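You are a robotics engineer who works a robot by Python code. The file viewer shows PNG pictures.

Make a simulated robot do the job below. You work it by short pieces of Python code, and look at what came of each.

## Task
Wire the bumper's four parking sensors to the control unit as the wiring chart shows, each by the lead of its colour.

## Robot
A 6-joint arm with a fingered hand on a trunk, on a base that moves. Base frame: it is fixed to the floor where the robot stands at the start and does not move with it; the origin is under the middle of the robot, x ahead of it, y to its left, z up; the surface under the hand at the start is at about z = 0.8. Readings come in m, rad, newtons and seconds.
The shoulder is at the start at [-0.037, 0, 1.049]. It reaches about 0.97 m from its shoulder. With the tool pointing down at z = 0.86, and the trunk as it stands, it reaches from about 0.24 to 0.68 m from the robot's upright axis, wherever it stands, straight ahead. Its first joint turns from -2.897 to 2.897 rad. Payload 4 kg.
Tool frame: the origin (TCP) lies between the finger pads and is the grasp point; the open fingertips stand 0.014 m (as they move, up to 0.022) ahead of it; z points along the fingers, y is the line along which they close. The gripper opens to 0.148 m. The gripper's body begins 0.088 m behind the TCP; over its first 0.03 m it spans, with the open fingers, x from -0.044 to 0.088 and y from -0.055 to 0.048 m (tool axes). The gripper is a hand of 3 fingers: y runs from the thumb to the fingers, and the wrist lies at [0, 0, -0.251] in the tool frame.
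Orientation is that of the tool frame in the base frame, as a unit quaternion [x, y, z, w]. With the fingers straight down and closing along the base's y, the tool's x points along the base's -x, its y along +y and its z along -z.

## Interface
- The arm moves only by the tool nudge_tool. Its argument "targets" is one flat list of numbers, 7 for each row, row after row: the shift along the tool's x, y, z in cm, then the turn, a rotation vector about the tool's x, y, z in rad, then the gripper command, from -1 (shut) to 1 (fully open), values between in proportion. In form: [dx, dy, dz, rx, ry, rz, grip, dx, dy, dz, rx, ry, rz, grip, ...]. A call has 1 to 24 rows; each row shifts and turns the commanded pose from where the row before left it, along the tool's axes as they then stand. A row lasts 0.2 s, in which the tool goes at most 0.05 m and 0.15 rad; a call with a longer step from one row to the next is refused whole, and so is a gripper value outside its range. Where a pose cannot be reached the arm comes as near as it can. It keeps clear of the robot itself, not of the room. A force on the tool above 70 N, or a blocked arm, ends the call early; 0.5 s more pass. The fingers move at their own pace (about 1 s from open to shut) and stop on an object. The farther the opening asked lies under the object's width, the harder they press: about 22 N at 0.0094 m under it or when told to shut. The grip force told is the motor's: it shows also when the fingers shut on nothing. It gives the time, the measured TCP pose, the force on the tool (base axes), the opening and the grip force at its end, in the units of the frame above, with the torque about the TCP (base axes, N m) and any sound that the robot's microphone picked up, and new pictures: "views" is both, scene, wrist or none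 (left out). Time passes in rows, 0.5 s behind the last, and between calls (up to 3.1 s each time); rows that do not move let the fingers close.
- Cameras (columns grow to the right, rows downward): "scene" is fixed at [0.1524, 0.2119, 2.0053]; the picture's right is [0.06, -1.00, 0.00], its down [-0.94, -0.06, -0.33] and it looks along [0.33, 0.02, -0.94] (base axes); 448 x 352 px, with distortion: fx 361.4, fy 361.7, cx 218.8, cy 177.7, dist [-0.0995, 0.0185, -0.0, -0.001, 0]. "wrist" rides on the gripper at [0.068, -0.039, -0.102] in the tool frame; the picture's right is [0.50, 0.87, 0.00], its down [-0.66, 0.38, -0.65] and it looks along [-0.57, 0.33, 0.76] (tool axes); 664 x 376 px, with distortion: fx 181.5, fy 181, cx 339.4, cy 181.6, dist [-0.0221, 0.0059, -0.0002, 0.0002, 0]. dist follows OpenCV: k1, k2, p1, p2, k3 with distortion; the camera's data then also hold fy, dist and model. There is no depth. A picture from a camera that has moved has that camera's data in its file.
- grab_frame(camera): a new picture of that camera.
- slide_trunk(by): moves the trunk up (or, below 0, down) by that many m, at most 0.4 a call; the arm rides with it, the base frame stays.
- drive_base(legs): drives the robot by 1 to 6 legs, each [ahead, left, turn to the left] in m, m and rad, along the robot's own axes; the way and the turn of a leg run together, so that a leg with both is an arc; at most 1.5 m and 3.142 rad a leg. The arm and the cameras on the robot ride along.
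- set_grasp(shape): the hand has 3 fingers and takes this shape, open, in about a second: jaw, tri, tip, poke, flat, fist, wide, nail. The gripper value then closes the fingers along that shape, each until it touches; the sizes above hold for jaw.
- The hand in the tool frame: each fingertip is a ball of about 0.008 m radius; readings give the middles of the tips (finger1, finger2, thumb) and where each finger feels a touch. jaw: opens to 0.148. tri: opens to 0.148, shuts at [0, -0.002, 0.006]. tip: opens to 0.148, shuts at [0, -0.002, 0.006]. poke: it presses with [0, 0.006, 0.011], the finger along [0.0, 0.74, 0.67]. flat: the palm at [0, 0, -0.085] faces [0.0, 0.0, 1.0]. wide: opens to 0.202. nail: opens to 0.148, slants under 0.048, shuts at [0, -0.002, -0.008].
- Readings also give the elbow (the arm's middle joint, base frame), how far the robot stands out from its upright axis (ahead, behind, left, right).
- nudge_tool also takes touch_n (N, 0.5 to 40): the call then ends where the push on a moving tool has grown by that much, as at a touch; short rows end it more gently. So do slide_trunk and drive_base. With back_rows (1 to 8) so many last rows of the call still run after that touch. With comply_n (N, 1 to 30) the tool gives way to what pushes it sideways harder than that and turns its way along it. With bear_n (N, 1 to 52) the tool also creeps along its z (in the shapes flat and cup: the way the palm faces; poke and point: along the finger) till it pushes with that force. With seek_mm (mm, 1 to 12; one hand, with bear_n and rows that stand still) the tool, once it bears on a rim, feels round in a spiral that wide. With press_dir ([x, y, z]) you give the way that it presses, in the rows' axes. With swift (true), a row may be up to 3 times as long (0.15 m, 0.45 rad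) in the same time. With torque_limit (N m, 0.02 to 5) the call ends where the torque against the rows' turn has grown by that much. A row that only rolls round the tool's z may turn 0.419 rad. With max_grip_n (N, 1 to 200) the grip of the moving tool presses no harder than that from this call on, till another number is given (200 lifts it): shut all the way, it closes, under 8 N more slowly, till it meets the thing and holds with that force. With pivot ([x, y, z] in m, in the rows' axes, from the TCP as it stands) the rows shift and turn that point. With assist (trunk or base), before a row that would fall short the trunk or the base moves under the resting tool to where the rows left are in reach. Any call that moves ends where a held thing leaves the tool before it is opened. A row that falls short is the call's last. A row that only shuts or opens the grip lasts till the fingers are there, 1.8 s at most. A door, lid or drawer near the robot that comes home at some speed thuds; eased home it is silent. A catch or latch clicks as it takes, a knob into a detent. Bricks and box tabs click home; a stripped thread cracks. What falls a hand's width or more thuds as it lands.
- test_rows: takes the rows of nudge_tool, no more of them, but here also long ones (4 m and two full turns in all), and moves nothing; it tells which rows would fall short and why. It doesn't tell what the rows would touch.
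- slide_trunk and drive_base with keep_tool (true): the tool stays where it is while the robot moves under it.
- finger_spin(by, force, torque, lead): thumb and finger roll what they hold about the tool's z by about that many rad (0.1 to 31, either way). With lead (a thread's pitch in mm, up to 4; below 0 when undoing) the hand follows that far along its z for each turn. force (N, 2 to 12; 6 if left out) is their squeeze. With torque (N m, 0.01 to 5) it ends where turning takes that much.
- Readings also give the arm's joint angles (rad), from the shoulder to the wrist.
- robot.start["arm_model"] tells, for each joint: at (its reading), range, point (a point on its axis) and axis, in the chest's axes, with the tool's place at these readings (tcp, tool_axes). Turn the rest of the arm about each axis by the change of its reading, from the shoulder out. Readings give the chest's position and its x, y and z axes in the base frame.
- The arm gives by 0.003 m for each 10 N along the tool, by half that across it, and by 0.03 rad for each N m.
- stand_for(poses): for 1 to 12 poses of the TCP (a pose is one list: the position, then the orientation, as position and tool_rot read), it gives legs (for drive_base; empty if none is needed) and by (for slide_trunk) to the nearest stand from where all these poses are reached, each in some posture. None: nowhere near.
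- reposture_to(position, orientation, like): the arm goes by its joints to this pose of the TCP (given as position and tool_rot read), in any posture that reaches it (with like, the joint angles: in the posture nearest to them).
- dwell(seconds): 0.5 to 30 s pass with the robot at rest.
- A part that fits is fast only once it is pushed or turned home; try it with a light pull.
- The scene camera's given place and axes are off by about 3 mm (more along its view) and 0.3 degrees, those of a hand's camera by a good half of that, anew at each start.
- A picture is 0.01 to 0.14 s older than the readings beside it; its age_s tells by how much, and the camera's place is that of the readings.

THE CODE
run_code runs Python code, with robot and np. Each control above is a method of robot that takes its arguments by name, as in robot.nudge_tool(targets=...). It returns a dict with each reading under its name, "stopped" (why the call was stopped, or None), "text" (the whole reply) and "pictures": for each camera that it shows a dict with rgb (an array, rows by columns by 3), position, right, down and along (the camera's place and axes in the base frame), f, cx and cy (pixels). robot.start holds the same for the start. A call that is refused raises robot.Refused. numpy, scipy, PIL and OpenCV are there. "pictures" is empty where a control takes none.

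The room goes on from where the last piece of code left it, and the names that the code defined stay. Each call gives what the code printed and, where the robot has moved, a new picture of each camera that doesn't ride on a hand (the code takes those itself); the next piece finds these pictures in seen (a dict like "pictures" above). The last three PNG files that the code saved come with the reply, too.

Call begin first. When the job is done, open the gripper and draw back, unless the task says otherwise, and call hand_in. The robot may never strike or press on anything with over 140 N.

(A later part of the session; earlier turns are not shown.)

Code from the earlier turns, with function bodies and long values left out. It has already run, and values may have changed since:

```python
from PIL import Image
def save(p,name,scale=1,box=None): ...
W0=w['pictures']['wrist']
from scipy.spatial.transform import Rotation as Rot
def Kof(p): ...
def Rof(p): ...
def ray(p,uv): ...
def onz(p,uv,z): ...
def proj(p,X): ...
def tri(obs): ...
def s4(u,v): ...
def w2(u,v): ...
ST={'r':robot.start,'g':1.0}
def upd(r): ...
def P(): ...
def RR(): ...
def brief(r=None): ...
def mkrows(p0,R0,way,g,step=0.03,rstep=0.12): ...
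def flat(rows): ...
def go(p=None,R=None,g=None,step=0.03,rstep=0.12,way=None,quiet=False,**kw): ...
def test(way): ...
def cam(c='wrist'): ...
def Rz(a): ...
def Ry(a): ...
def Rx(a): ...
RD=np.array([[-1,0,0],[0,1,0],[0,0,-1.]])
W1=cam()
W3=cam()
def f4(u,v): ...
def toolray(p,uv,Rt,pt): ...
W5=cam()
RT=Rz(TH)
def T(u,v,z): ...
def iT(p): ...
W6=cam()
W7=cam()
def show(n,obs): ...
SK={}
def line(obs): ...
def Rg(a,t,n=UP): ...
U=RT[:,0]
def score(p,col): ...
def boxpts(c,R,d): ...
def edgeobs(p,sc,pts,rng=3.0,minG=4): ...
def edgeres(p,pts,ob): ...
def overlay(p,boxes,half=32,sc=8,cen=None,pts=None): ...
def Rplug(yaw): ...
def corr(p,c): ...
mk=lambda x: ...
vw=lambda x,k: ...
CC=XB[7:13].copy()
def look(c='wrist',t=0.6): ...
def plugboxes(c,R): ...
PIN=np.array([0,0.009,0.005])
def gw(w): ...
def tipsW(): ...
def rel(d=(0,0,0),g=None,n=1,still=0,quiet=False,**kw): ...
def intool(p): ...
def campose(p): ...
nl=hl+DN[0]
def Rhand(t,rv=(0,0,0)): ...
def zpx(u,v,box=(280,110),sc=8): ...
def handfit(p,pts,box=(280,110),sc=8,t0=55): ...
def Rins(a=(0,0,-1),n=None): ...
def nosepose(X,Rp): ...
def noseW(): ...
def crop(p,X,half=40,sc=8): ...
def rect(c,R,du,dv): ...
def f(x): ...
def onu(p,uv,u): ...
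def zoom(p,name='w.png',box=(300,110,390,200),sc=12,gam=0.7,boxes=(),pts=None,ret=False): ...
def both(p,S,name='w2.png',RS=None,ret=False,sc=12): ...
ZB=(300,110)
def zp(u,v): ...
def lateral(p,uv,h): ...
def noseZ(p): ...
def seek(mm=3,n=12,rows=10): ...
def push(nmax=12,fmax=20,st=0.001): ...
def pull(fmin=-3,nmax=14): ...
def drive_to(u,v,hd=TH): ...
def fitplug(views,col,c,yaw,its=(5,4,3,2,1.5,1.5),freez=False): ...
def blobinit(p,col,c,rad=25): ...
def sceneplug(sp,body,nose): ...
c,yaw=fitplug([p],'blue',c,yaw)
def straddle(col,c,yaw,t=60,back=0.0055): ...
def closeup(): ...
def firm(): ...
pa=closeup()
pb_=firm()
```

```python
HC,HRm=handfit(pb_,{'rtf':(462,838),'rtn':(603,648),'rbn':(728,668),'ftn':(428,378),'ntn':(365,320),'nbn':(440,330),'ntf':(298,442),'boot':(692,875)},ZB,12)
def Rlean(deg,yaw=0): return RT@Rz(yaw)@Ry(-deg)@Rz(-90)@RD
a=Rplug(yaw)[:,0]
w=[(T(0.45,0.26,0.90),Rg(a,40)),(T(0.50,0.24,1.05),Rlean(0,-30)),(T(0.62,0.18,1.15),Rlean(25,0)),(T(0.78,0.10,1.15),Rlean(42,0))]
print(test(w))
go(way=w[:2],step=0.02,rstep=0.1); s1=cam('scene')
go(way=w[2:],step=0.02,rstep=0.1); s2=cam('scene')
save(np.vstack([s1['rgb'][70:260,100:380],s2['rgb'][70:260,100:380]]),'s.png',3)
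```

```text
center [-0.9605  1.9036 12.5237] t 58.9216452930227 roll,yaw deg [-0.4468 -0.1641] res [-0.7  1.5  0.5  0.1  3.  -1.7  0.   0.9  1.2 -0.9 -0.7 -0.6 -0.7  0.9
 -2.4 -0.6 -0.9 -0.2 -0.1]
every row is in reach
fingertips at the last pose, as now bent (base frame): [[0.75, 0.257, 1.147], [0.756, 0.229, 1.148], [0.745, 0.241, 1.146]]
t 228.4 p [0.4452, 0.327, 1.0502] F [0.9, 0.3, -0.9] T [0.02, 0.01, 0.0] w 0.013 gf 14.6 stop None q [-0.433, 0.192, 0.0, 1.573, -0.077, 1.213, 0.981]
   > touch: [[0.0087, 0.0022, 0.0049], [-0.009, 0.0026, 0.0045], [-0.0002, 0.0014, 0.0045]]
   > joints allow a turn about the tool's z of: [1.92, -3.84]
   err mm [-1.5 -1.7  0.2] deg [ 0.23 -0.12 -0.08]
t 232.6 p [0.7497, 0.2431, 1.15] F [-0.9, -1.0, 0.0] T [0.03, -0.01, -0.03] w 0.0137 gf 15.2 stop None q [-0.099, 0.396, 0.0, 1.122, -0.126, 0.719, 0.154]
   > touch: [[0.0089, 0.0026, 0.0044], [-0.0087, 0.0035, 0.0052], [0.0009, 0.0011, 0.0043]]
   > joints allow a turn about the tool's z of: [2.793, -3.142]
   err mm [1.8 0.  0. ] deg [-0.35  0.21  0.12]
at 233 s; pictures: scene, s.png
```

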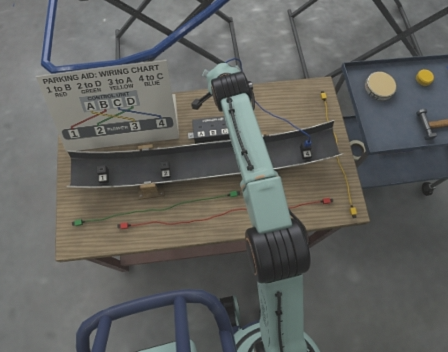

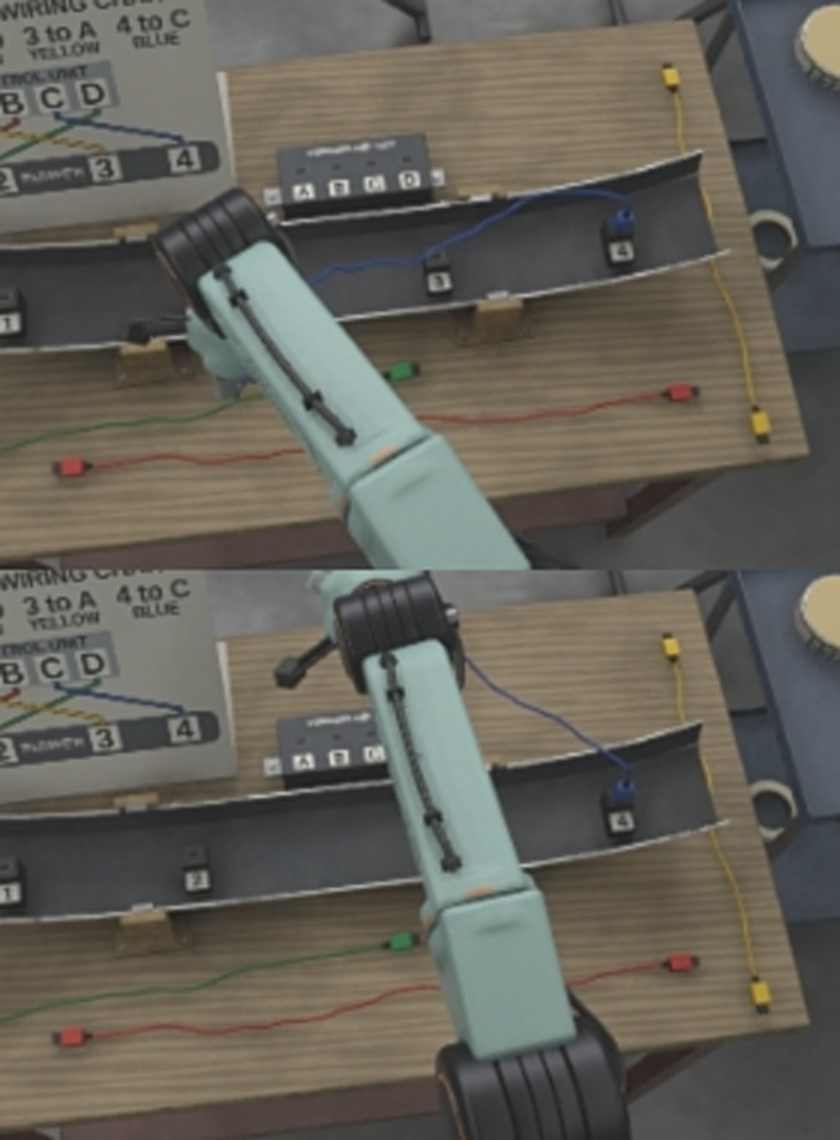

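```python
w=[(T(0.85,0.03,1.02),Rlean(42)),nosepose(T(0.82,0.03,0.91),Rins())]
print(test(w))
go(way=w,step=0.015,rstep=0.08)
U1=look()
go(*nosepose(T(0.785,0.06,0.89),Rins()),step=0.01)
U2=look()
save(U1,'w.png',2);save(U2,'w2.png',2)
```

```text
every row is in reach
fingertips at the last pose, as now bent (base frame): [[0.793, 0.197, 0.939], [0.8, 0.17, 0.939], [0.789, 0.182, 0.938]]
t 236.7 p [0.7907, 0.1821, 0.9406] F [1.4, 0.1, -0.7] T [0.0, -0.05, 0.01] w 0.0137 gf 15.3 stop None q [0.021, 0.709, 0.0, 1.082, 0.003, 0.628, -0.007]
   > touch: [[0.0101, 0.0032, 0.0043], [-0.009, 0.0021, 0.0055], [0.0011, 0.0002, 0.0051]]
   > joints allow a turn about the tool's z of: [2.967, -2.967]
   err mm [-1.3  0.8 -1.7] deg [ 0.02  0.06 -0.36]
t 238.8 p [0.7533, 0.2046, 0.9248] F [0.1, 0.5, -1.3] T [0.0, 0.01, 0.01] w 0.012 gf 15.1 stop None q [-0.026, 0.628, 0.0, 1.292, -0.052, 0.499, 0.072]
   > touch: [[0.0083, 0.0029, 0.0052], [-0.0086, 0.0031, 0.0049], [0.0011, 0.001, 0.0045]]
   > joints allow a turn about the tool's z of: [2.967, -2.967]
   err mm [1.2 0.4 2.5] deg [-0.09  0.03  0.04]
at 239 s; pictures: scene, w.png, w2.png
```

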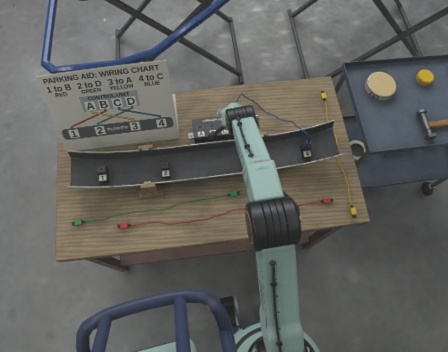

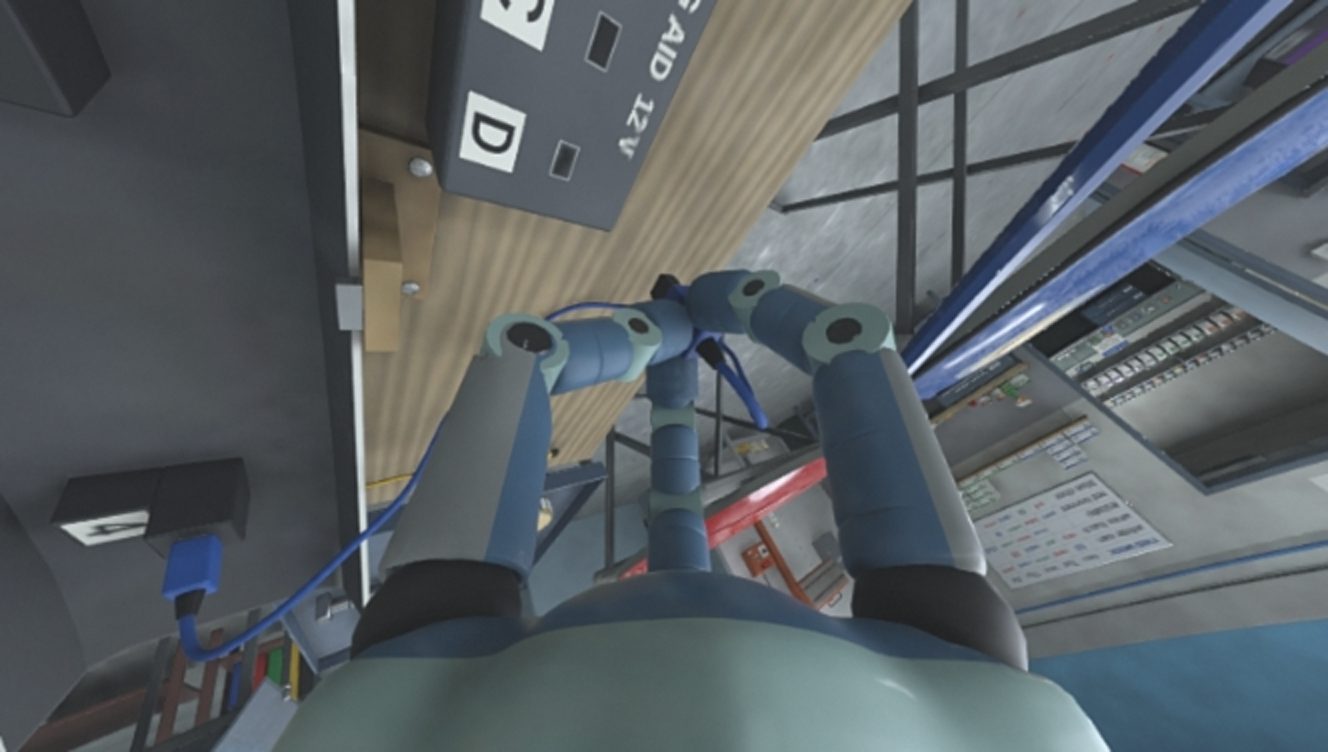

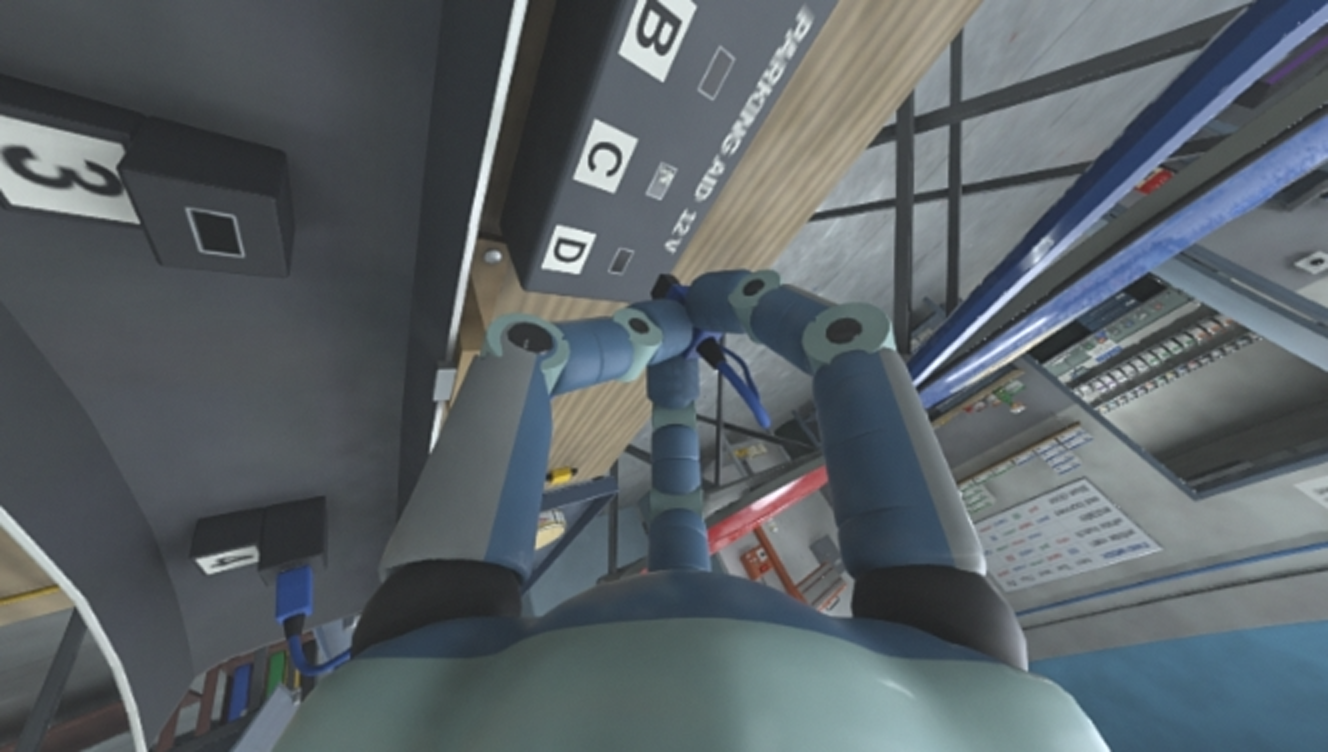

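```python
cW=lambda p:corr(p,CC)
SK['C']=show('C',[(U1,w2(603,42)),(U2,w2(661,181)),(cW(W5),w2(414,130)),(cW(W6),w2(692,414)),(cW(W7),w2(693,200))])
SK['D']=show('D',[(U1,w2(565,160)),(U2,w2(621,261)),(cW(W5),w2(364,31)),(cW(W6),w2(645,414)),(cW(W7),w2(625,200))])
SK['B']=show('B',[(U2,w2(716,73)),(cW(W6),w2(739,414)),(cW(W7),w2(760,201)),(cW(W3),w2(19,322))])
SK['3']=show('3',[(U2,w2(215,232)),(cW(W1),w2(424,22)),(cW(W6),w2(606,285)),(cW(W0),w2(605,330))])
SC=SK['C'].copy()
go(*nosepose(SC+[0,0,0.014],Rins()),step=0.006)
p7=look(); print(noseZ(p7)); zoom(p7); both(p7,SC)
```

```text
C [0.7874 0.0877 0.8582] [[np.float64(-0.8), np.float64(-0.3)], [np.float64(1.2), np.float64(0.1)], [np.float64(-0.7), np.float64(-1.3)], [np.float64(0.0), np.float64(0.1)], [np.float64(0.8), np.float64(-0.5)]]
D [0.7876 0.0463 0.8576] [[np.float64(-1.0), np.float64(0.4)], [np.float64(0.8), np.float64(0.1)], [np.float64(-1.6), np.float64(-1.7)], [np.float64(0.1), np.float64(-0.0)], [np.float64(1.1), np.float64(-0.7)]]
B [0.7877 0.1288 0.8577] [[np.float64(1.2), np.float64(-0.3)], [np.float64(-0.2), np.float64(-0.1)], [np.float64(0.7), np.float64(-1.0)], [np.float64(-2.6), np.float64(-0.7)]]
3 [0.6608 0.029  0.8551] [[np.float64(0.0), np.float64(-0.1)], [np.float64(-0.4), np.float64(-0.1)], [np.float64(0.1), np.float64(-0.8)], [np.float64(-0.2), np.float64(0.2)]]
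t 241.1 p [0.7493, 0.231, 0.9027] F [0.2, 0.2, 0.1] T [0.0, 0.01, -0.03] w 0.0137 gf 15.2 stop None q [-0.07, 0.665, 0.0, 1.29, -0.119, 0.469, 0.166]
   > touch: [[0.0093, 0.0031, 0.0051], [-0.0087, 0.0046, 0.0048], [0.0012, 0.0014, 0.0044]]
   > joints allow a turn about the tool's z of: [2.793, -3.142]
   err mm [-0.  -0.9 -1.8] deg [0.07 0.05 0.08]
[0.8692 0.8705]
at 242 s; pictures: scene, w.png, w2.png
```

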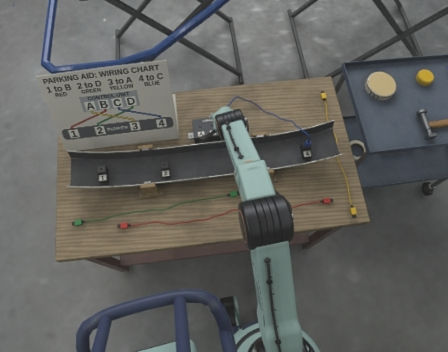

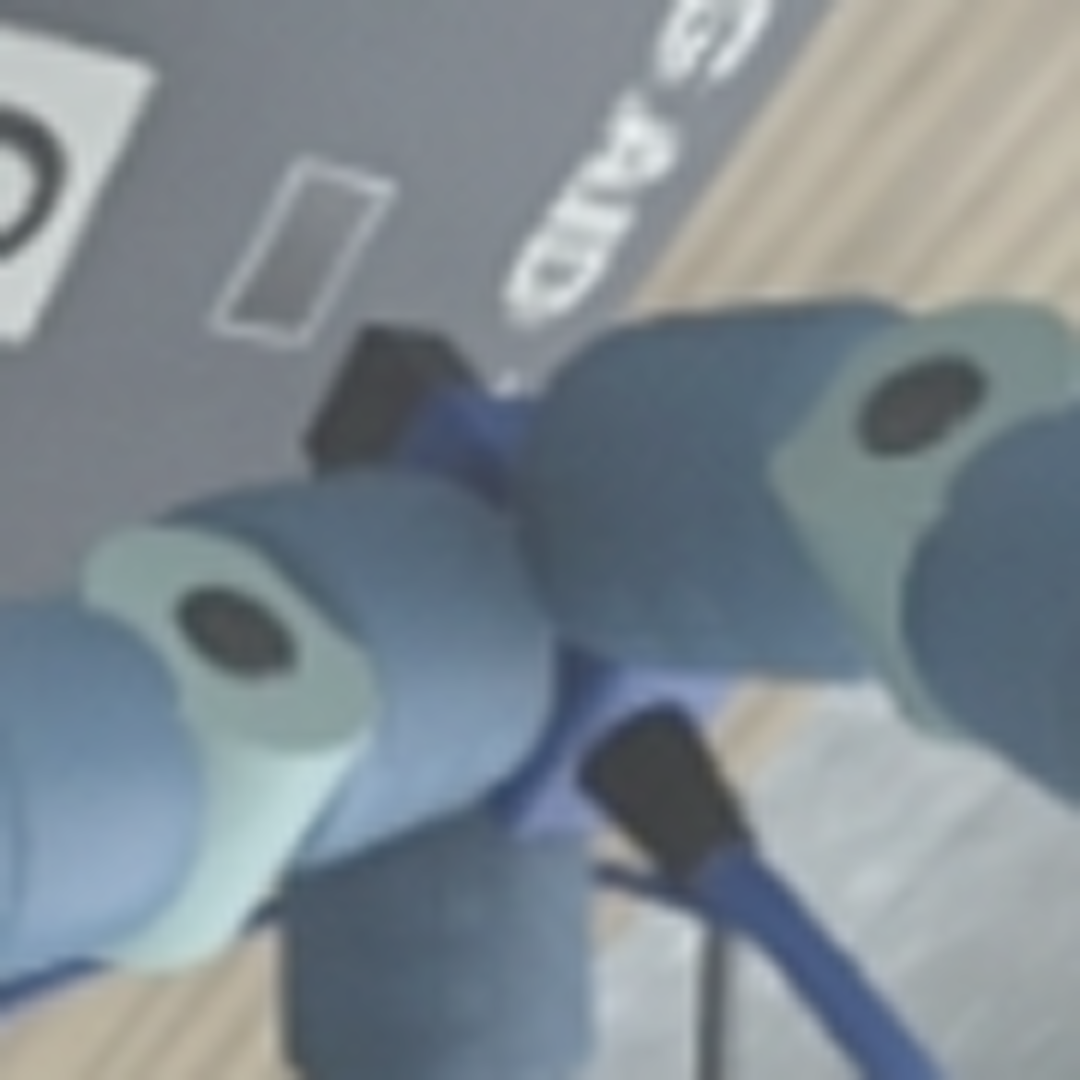

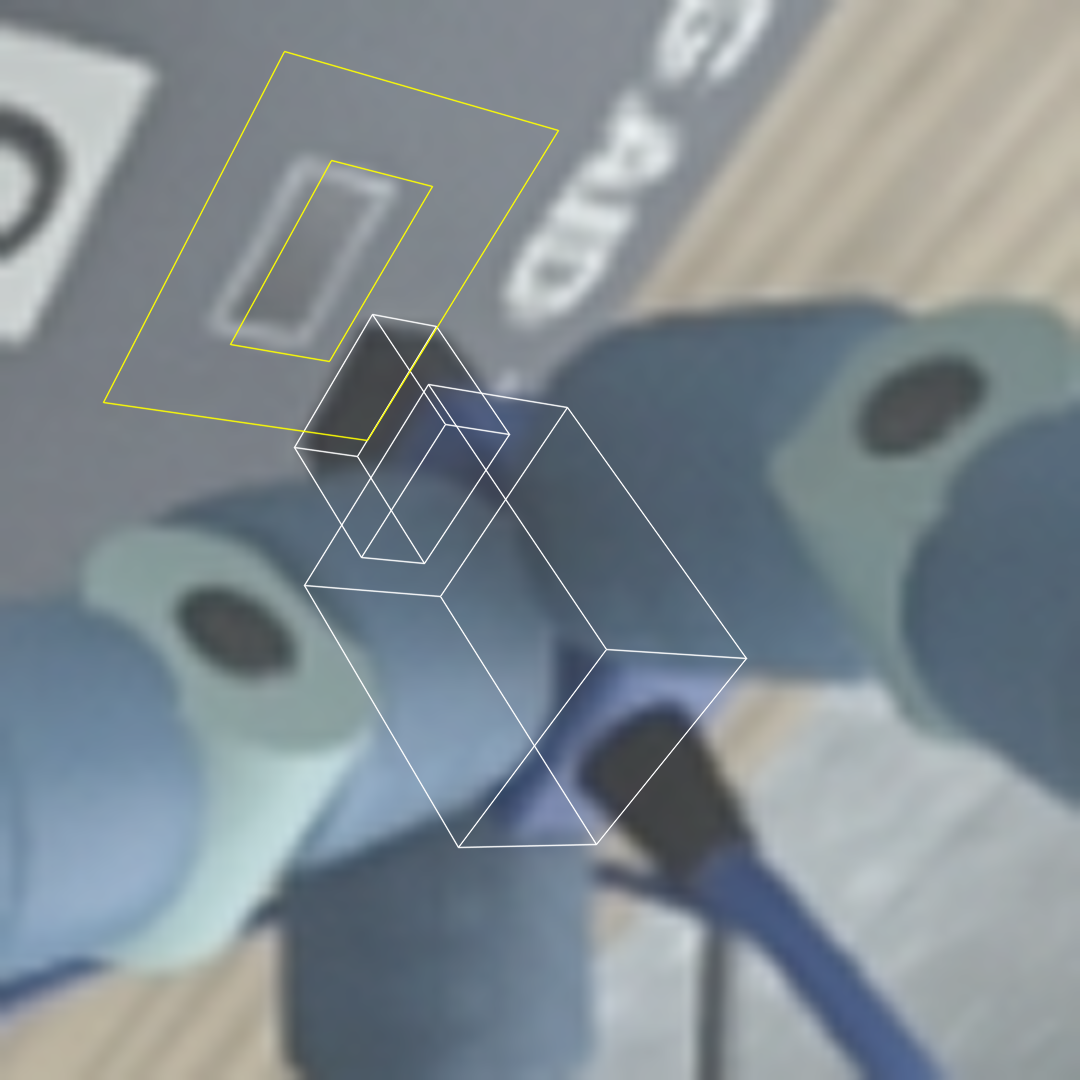

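```python
HC,HRm=handfit(p7,{'rtf':(490,838),'rtn':(618,662),'rbn':(738,672),'ftn':(437,385),'ntn':(368,323),'nbn':(442,332),'ntf':(303,445),'boot':(725,862)},ZB,12)
def align(p,uv,zs):
    h=noseZ(p).mean()-zs; d=lateral(p,zp(*uv),h)
    Rp=Rins(); dR=Rot.from_matrix((p['tR']).T@Rp@HRm.T).as_rotvec()
    print('h',h,'lateral',iT(d)*1000,'turn',np.degrees(dR))
    N=HC+HRm[:,0]*nl
    dt=p['tR'].T@d+N-Rot.from_rotvec(dR).as_matrix()@N
    upd(robot.nudge_tool(targets=flat([[*(dt*100),*dR,ST['g']],[0,0,0,0,0,0,ST['g']]])))
    rel([0,0,-(h-0.004)],n=3,quiet=True)
    rel([0,0,-0.010],n=10,touch_n=3,quiet=True)
    p=look(); brief(); print(noseZ(p)); zoom(p); return p
p9=align(p7,(302,254),SC[2]+0.001)
```

```text
center [-1.0079  3.0925 13.3277] t 56.379304044792306 roll,yaw deg [-2.3004 -0.055 ] res [-0.9  2.2  1.3 -1.1  4.1 -3.1 -0.2  0.9  1.  -0.9 -0.8 -1.1 -0.4  1.
 -3.5  1.3 -2.2 -0.8 -0. ]
h 0.01063375561895985 lateral [-1.8491  2.8707 -0.    ] turn [-2.5748 -1.0037  1.6531]
t 246.4 p [0.7447, 0.2338, 0.8878] F [-1.4, 0.0, 2.0] T [-0.02, -0.03, -0.01] w 0.0131 gf 15.6 stop None q [-0.084, 0.663, 0.0, 1.365, -0.232, 0.361, 0.318]
   > mean force: [-0.66, -0.24, 2.27]
   > touch: [[0.0094, 0.0027, 0.005], [-0.0095, 0.0036, 0.0047], [0.0005, 0.0008, 0.0047]]
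[0.8549 0.8559]
at 246 s; pictures: scene, w.png
```

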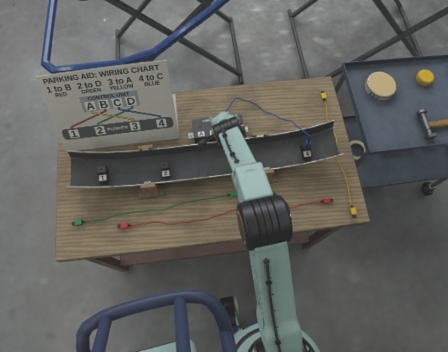

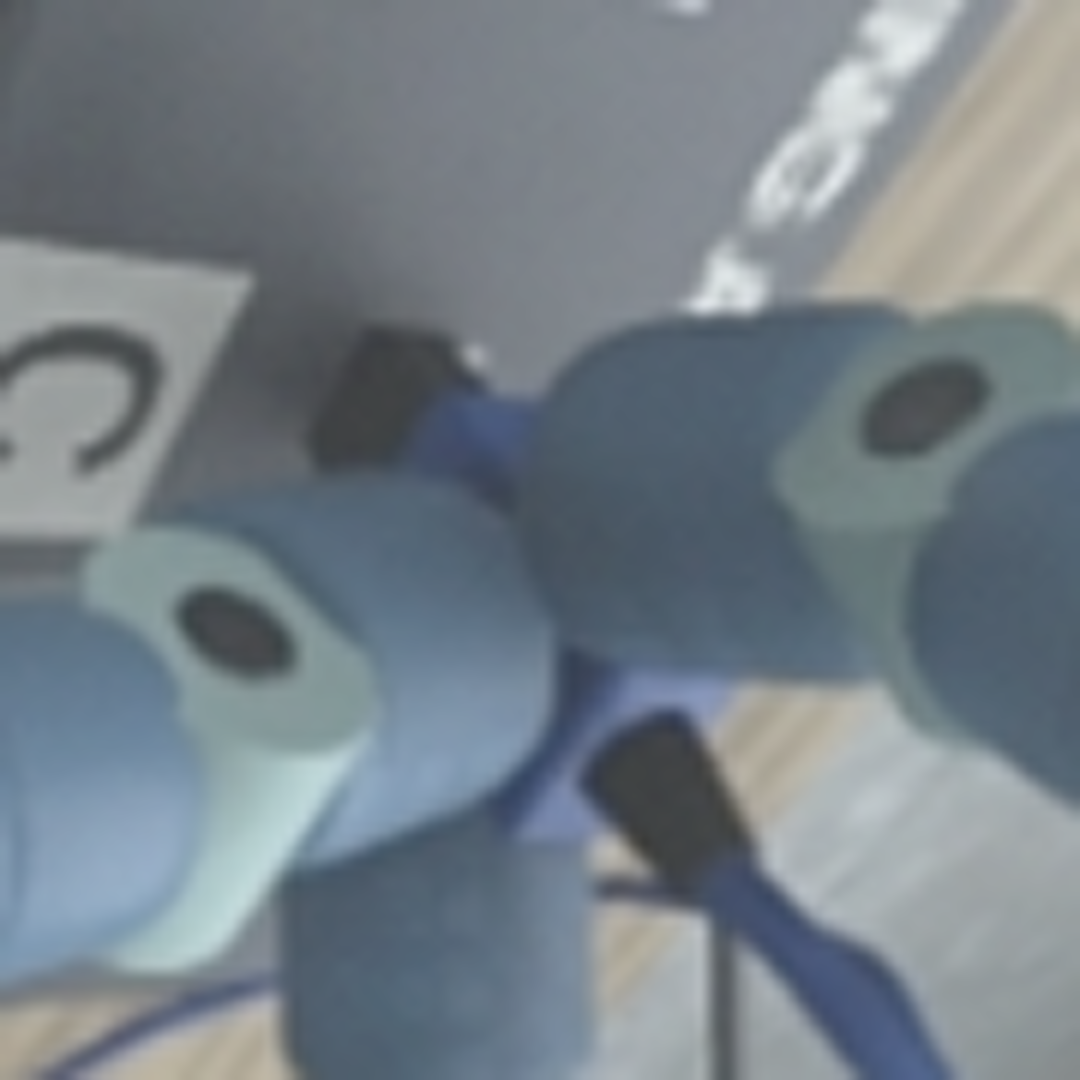

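```python
def retouch(p,uv,depth=0.010,tn=4):
    d=lateral(p,zp(*uv),0); print('lateral',iT(d)*1000)
    rel([0,0,0.0025],quiet=True); rel(d,n=1,still=1,quiet=True)
    rel([0,0,-depth],n=int(depth/0.001),touch_n=tn,quiet=True)
    p=look(); brief(); print(noseZ(p)); zoom(p); return p
p10=retouch(p9,(386,422))
```

```text
lateral [ 3.1438 -2.6813  0.    ]
t 249.8 p [0.7486, 0.2332, 0.888] F [0.7, -0.7, 1.8] T [0.01, -0.01, -0.05] w 0.013 gf 14.8 stop None q [-0.08, 0.668, 0.0, 1.353, -0.22, 0.367, 0.3]
   > mean force: [0.11, -0.12, 0.91]
   > touch: [[0.0092, 0.0027, 0.0049], [-0.0089, 0.0039, 0.0047], [0.0009, 0.0008, 0.0051]]
[0.856  0.8561]
at 250 s; pictures: scene, w.png
```

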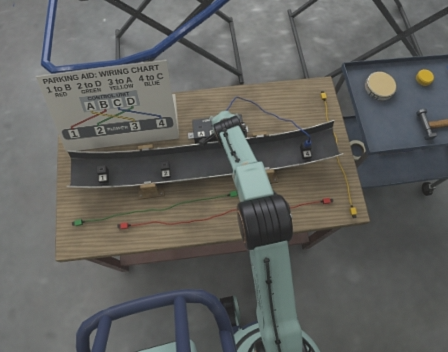

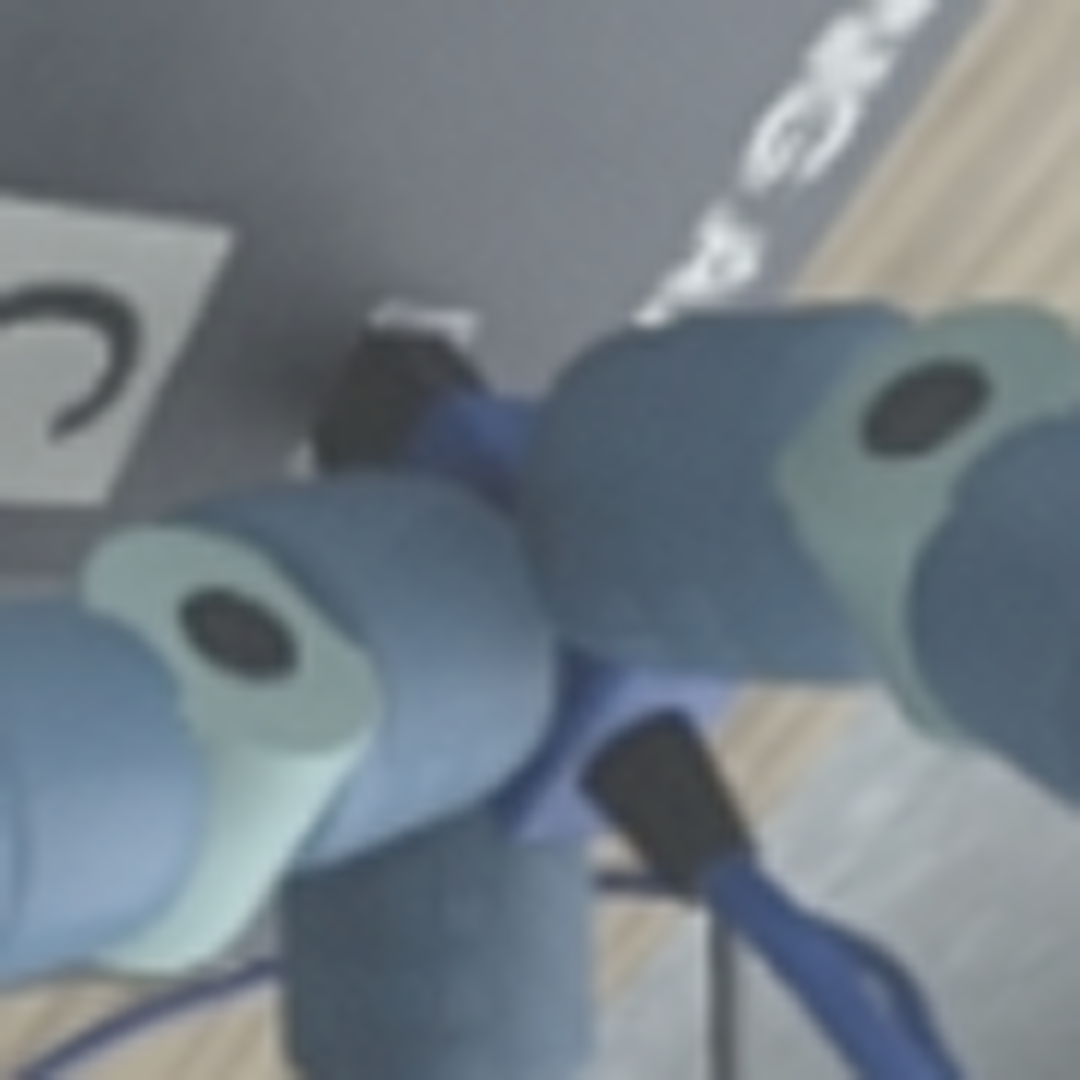

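```python
p10=retouch(p10,(383,393),tn=3)
seek(3,12)
p12=look(); brief(); print(noseZ(p12)); zoom(p12,'w2.png')
```

```text
lateral [ 1.459  -0.2348  0.    ]
t 253.3 p [0.7496, 0.2316, 0.8854] F [0.2, 0.0, 0.4] T [-0.01, 0.01, -0.01] w 0.013 gf 14.6 stop None q [-0.079, 0.674, 0.0, 1.349, -0.222, 0.365, 0.302]
   > mean force: [-0.18, -0.12, 0.94]
   > touch: [[0.0095, 0.0024, 0.0056], [-0.0095, 0.0044, 0.0048], [0.001, 0.0006, 0.0051]]
[0.8527 0.8535]
t 266.5 p [0.7494, 0.2314, 0.8751] F [-1.1, -0.8, 3.7] T [0.02, -0.03, -0.02] w 0.0144 gf 15.0 stop stopped in row 10: it sank and bears again, or is held from two sides; the commanded pose is now the measured one q [-0.079, 0.677, 0.0, 1.398, -0.307, 0.272, 0.391]
   > mean force: [-0.8, 0.01, 6.17]
   > touch: [[0.0082, 0.0029, 0.0039], [-0.0089, 0.005, 0.0054], [0.0013, 0.0012, 0.0049]]
   > joints allow a turn about the tool's z of: [2.618, -3.316]
   > the tool went since the first touch: [-0.0006, -0.0008, -0.0076]
   > heard: snap
   > stopped in row 10: it sank and bears again, or is held from two sides; the commanded pose is now the measured one
[790.6  86.9 843.6] [[0.0141, 0.0034, 0.0043], [-0.0137, 0.0048, 0.0048], [0.0002, -0.0054, 0.0011]]
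t 267.1 p [0.7494, 0.2314, 0.875] F [-2.2, -0.5, 3.7] T [0.02, -0.05, 0.0] w 0.0144 gf 14.9 stop None q [-0.079, 0.677, 0.0, 1.398, -0.305, 0.274, 0.391]
   > mean force: [-0.77, -0.4, 3.77]
   > touch: [[0.009, 0.003, 0.0045], [-0.0094, 0.0041, 0.0051], [0.0008, 0.0012, 0.0049]]
[0.8432 0.8435]
at 267 s; pictures: scene, w.png, w2.png
```

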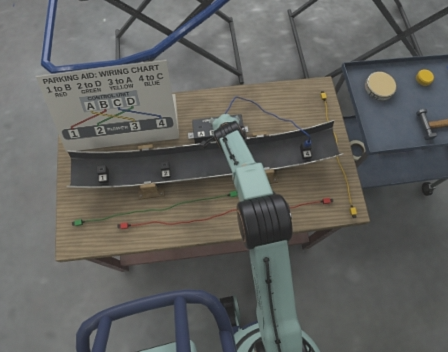

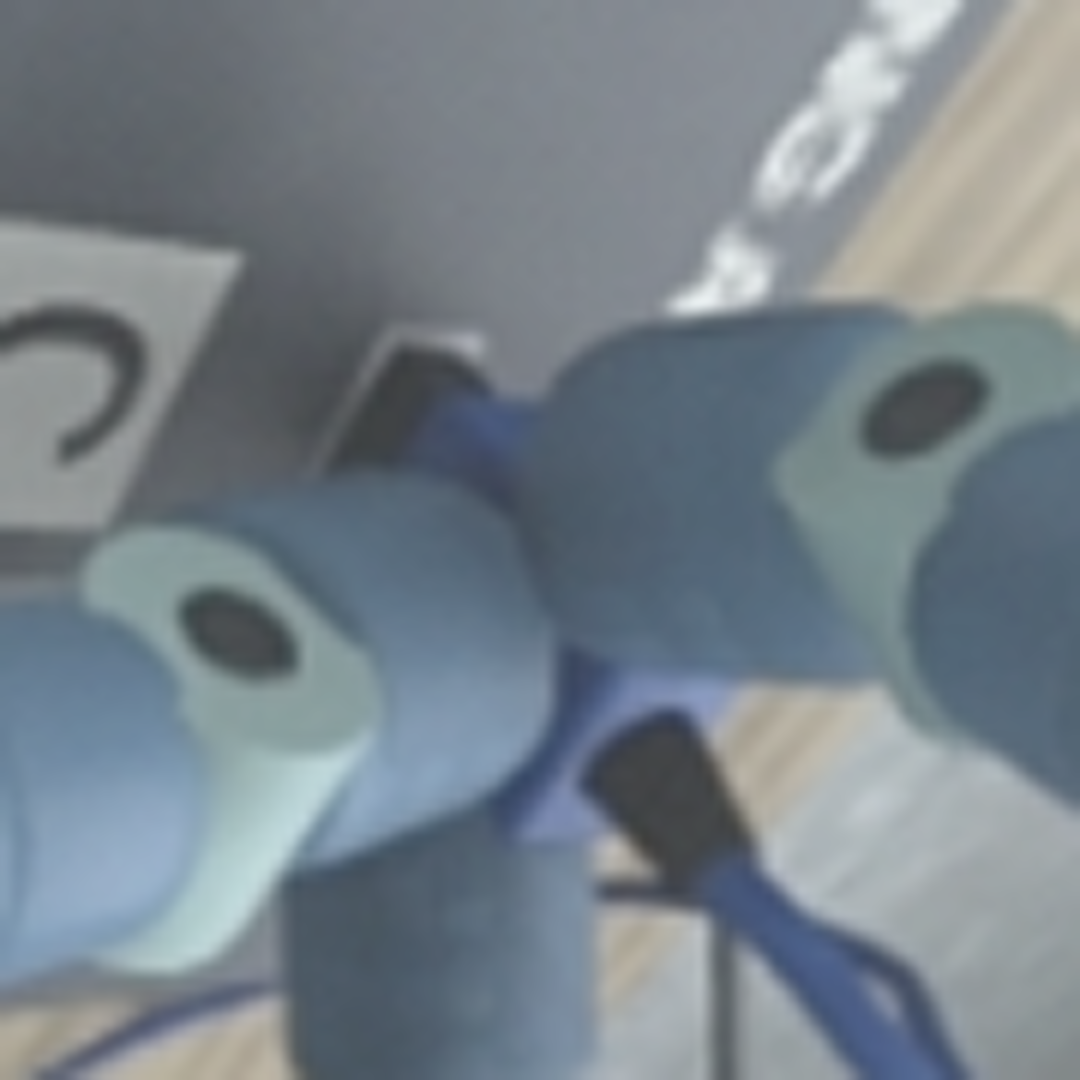

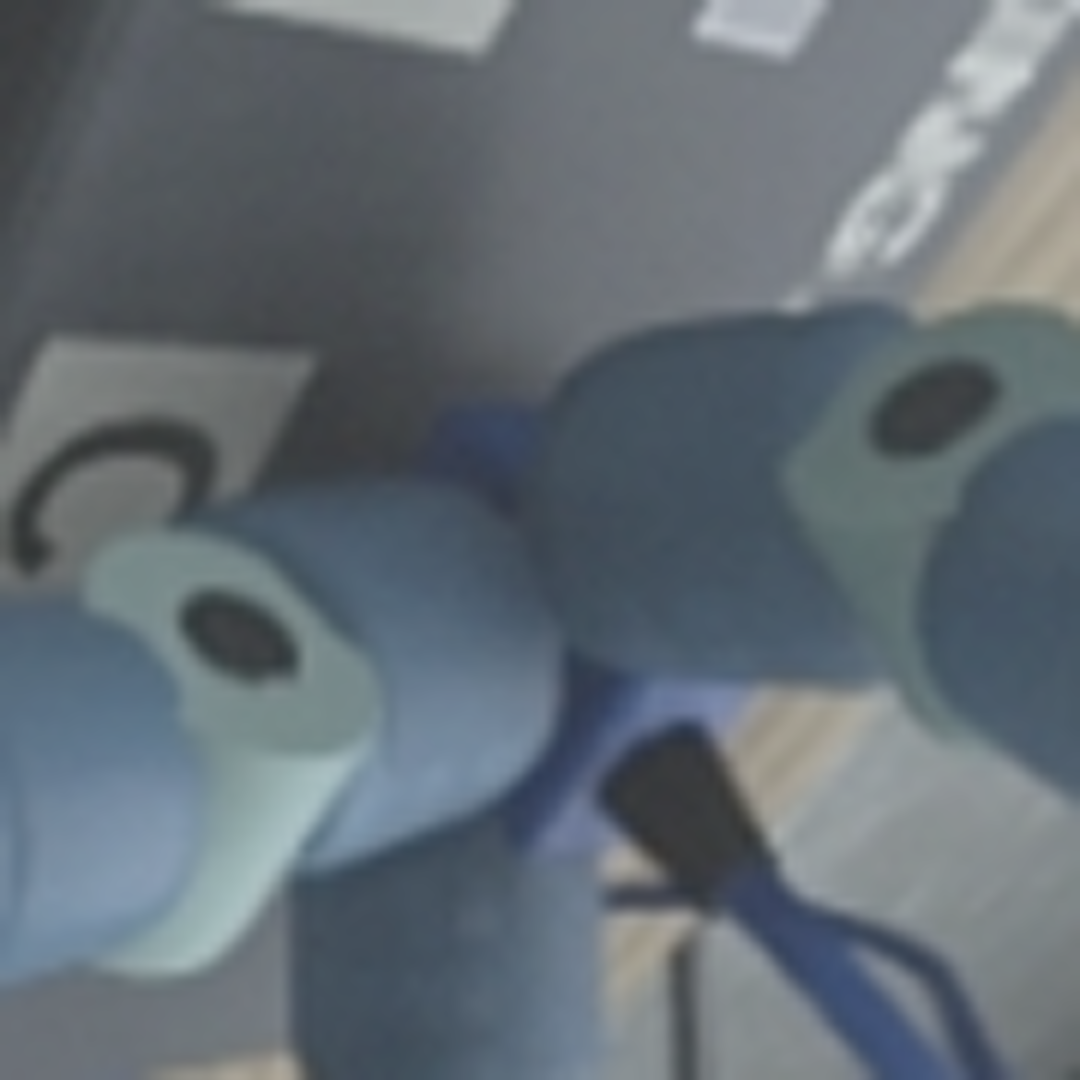

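```python
pull(-2.5,10)
def release(w=0.028):
    rel([0,0,-0.001],quiet=True)
    rel(g=gw(w),n=1,still=3,quiet=True)
    rel(np.array([0,0,0.02])-0.012*U,n=4,quiet=True,touch_n=6)
    rel(np.array([0,0,0.05])-0.05*U,n=5,touch_n=6)
release()
p15=look(); save(p15,'w.png',2)
```

```text
[790.3  86.8 843.6] [ 0.17 -0.46  2.73] None []
[790.5  86.8 843.9] [-1.35 -0.05  0.67] None []
[789.9  87.1 844.1] [-0.47  0.39 -1.93] None []
[790.8  87.  844.1] [-0.68  0.04 -4.88] None []
t 276.8 p [0.6879, 0.2212, 0.9465] F [0.1, 0.0, 0.0] T [0.0, 0.0, 0.02] w 0.0277 gf 0.1 stop None q [-0.094, 0.426, 0.0, 1.642, -0.335, 0.284, 0.428]
   > joints allow a turn about the tool's z of: [2.618, -3.491]
   tips [[0.0192, 0.0111, 0.0064], [-0.0189, 0.0109, 0.0065], [-0.0001, -0.0219, 0.006]]
at 277 s; pictures: scene, w.png
```

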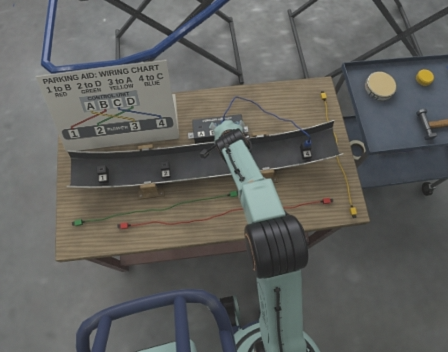

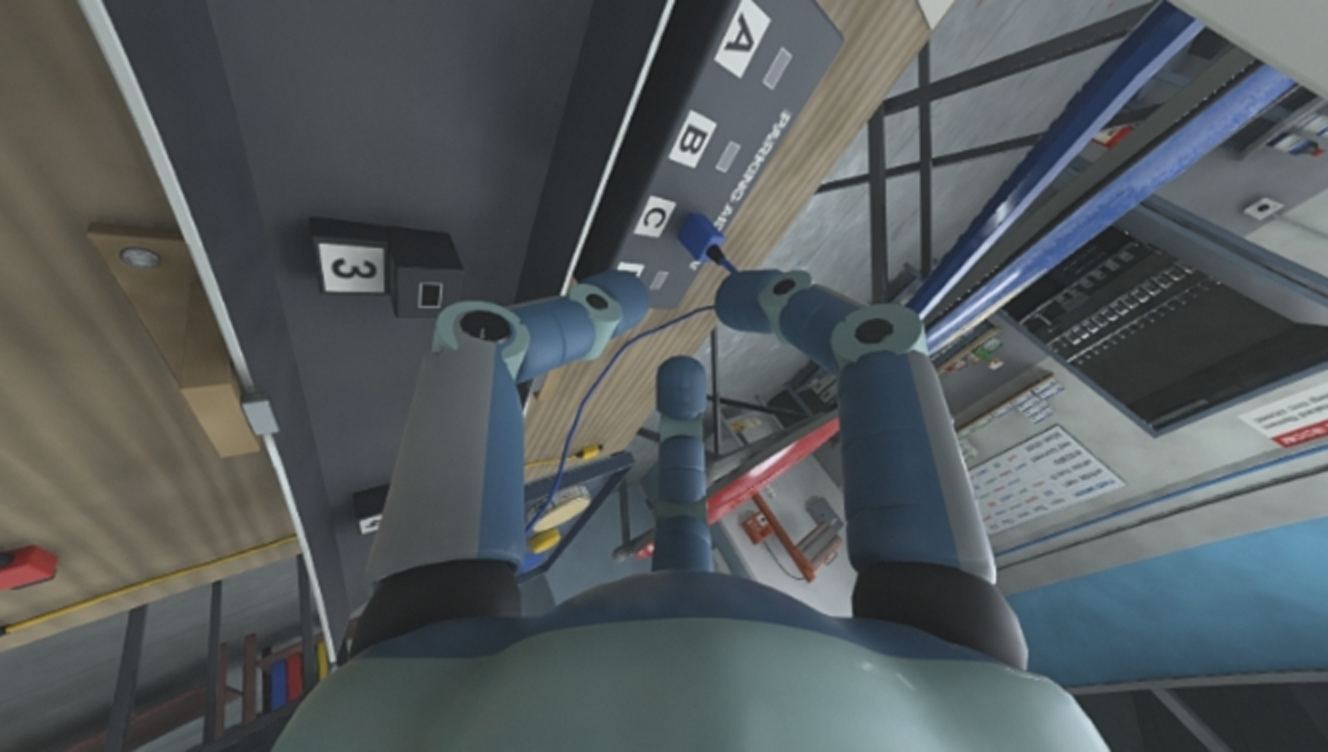

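```python
go(T(0.48,0.08,1.04),Rlean(0),g=gw(0.07),quiet=True)
drive_to(0.04,0.38)
go(T(0.62,0.27,0.95),Rlean(10),quiet=True); V1=look()
go(T(0.62,0.47,0.97),Rlean(10),quiet=True); V2=look()
go(T(0.56,0.50,0.97),Rlean(0,70),quiet=True); V3=look()
save(V1,'w.png',2);save(V2,'w2.png',2);save(V3,'w3.png',2)
```

```text
t 283.2 p [0.3648, 0.4845, 1.039] F [0.1, 0.5, -0.6] T [0.0, -0.02, -0.04] w 0.0691 gf 0.1 stop None q [-0.077, 0.042, 0.0, 1.801, -0.014, 1.124, 0.082]
robot u,v [0.0375 0.3832 0.    ] 10.3705360918679 [0.457, 0.308, 0.336, 0.26]
at 291 s; pictures: scene, w.png, w2.png, w3.png
```

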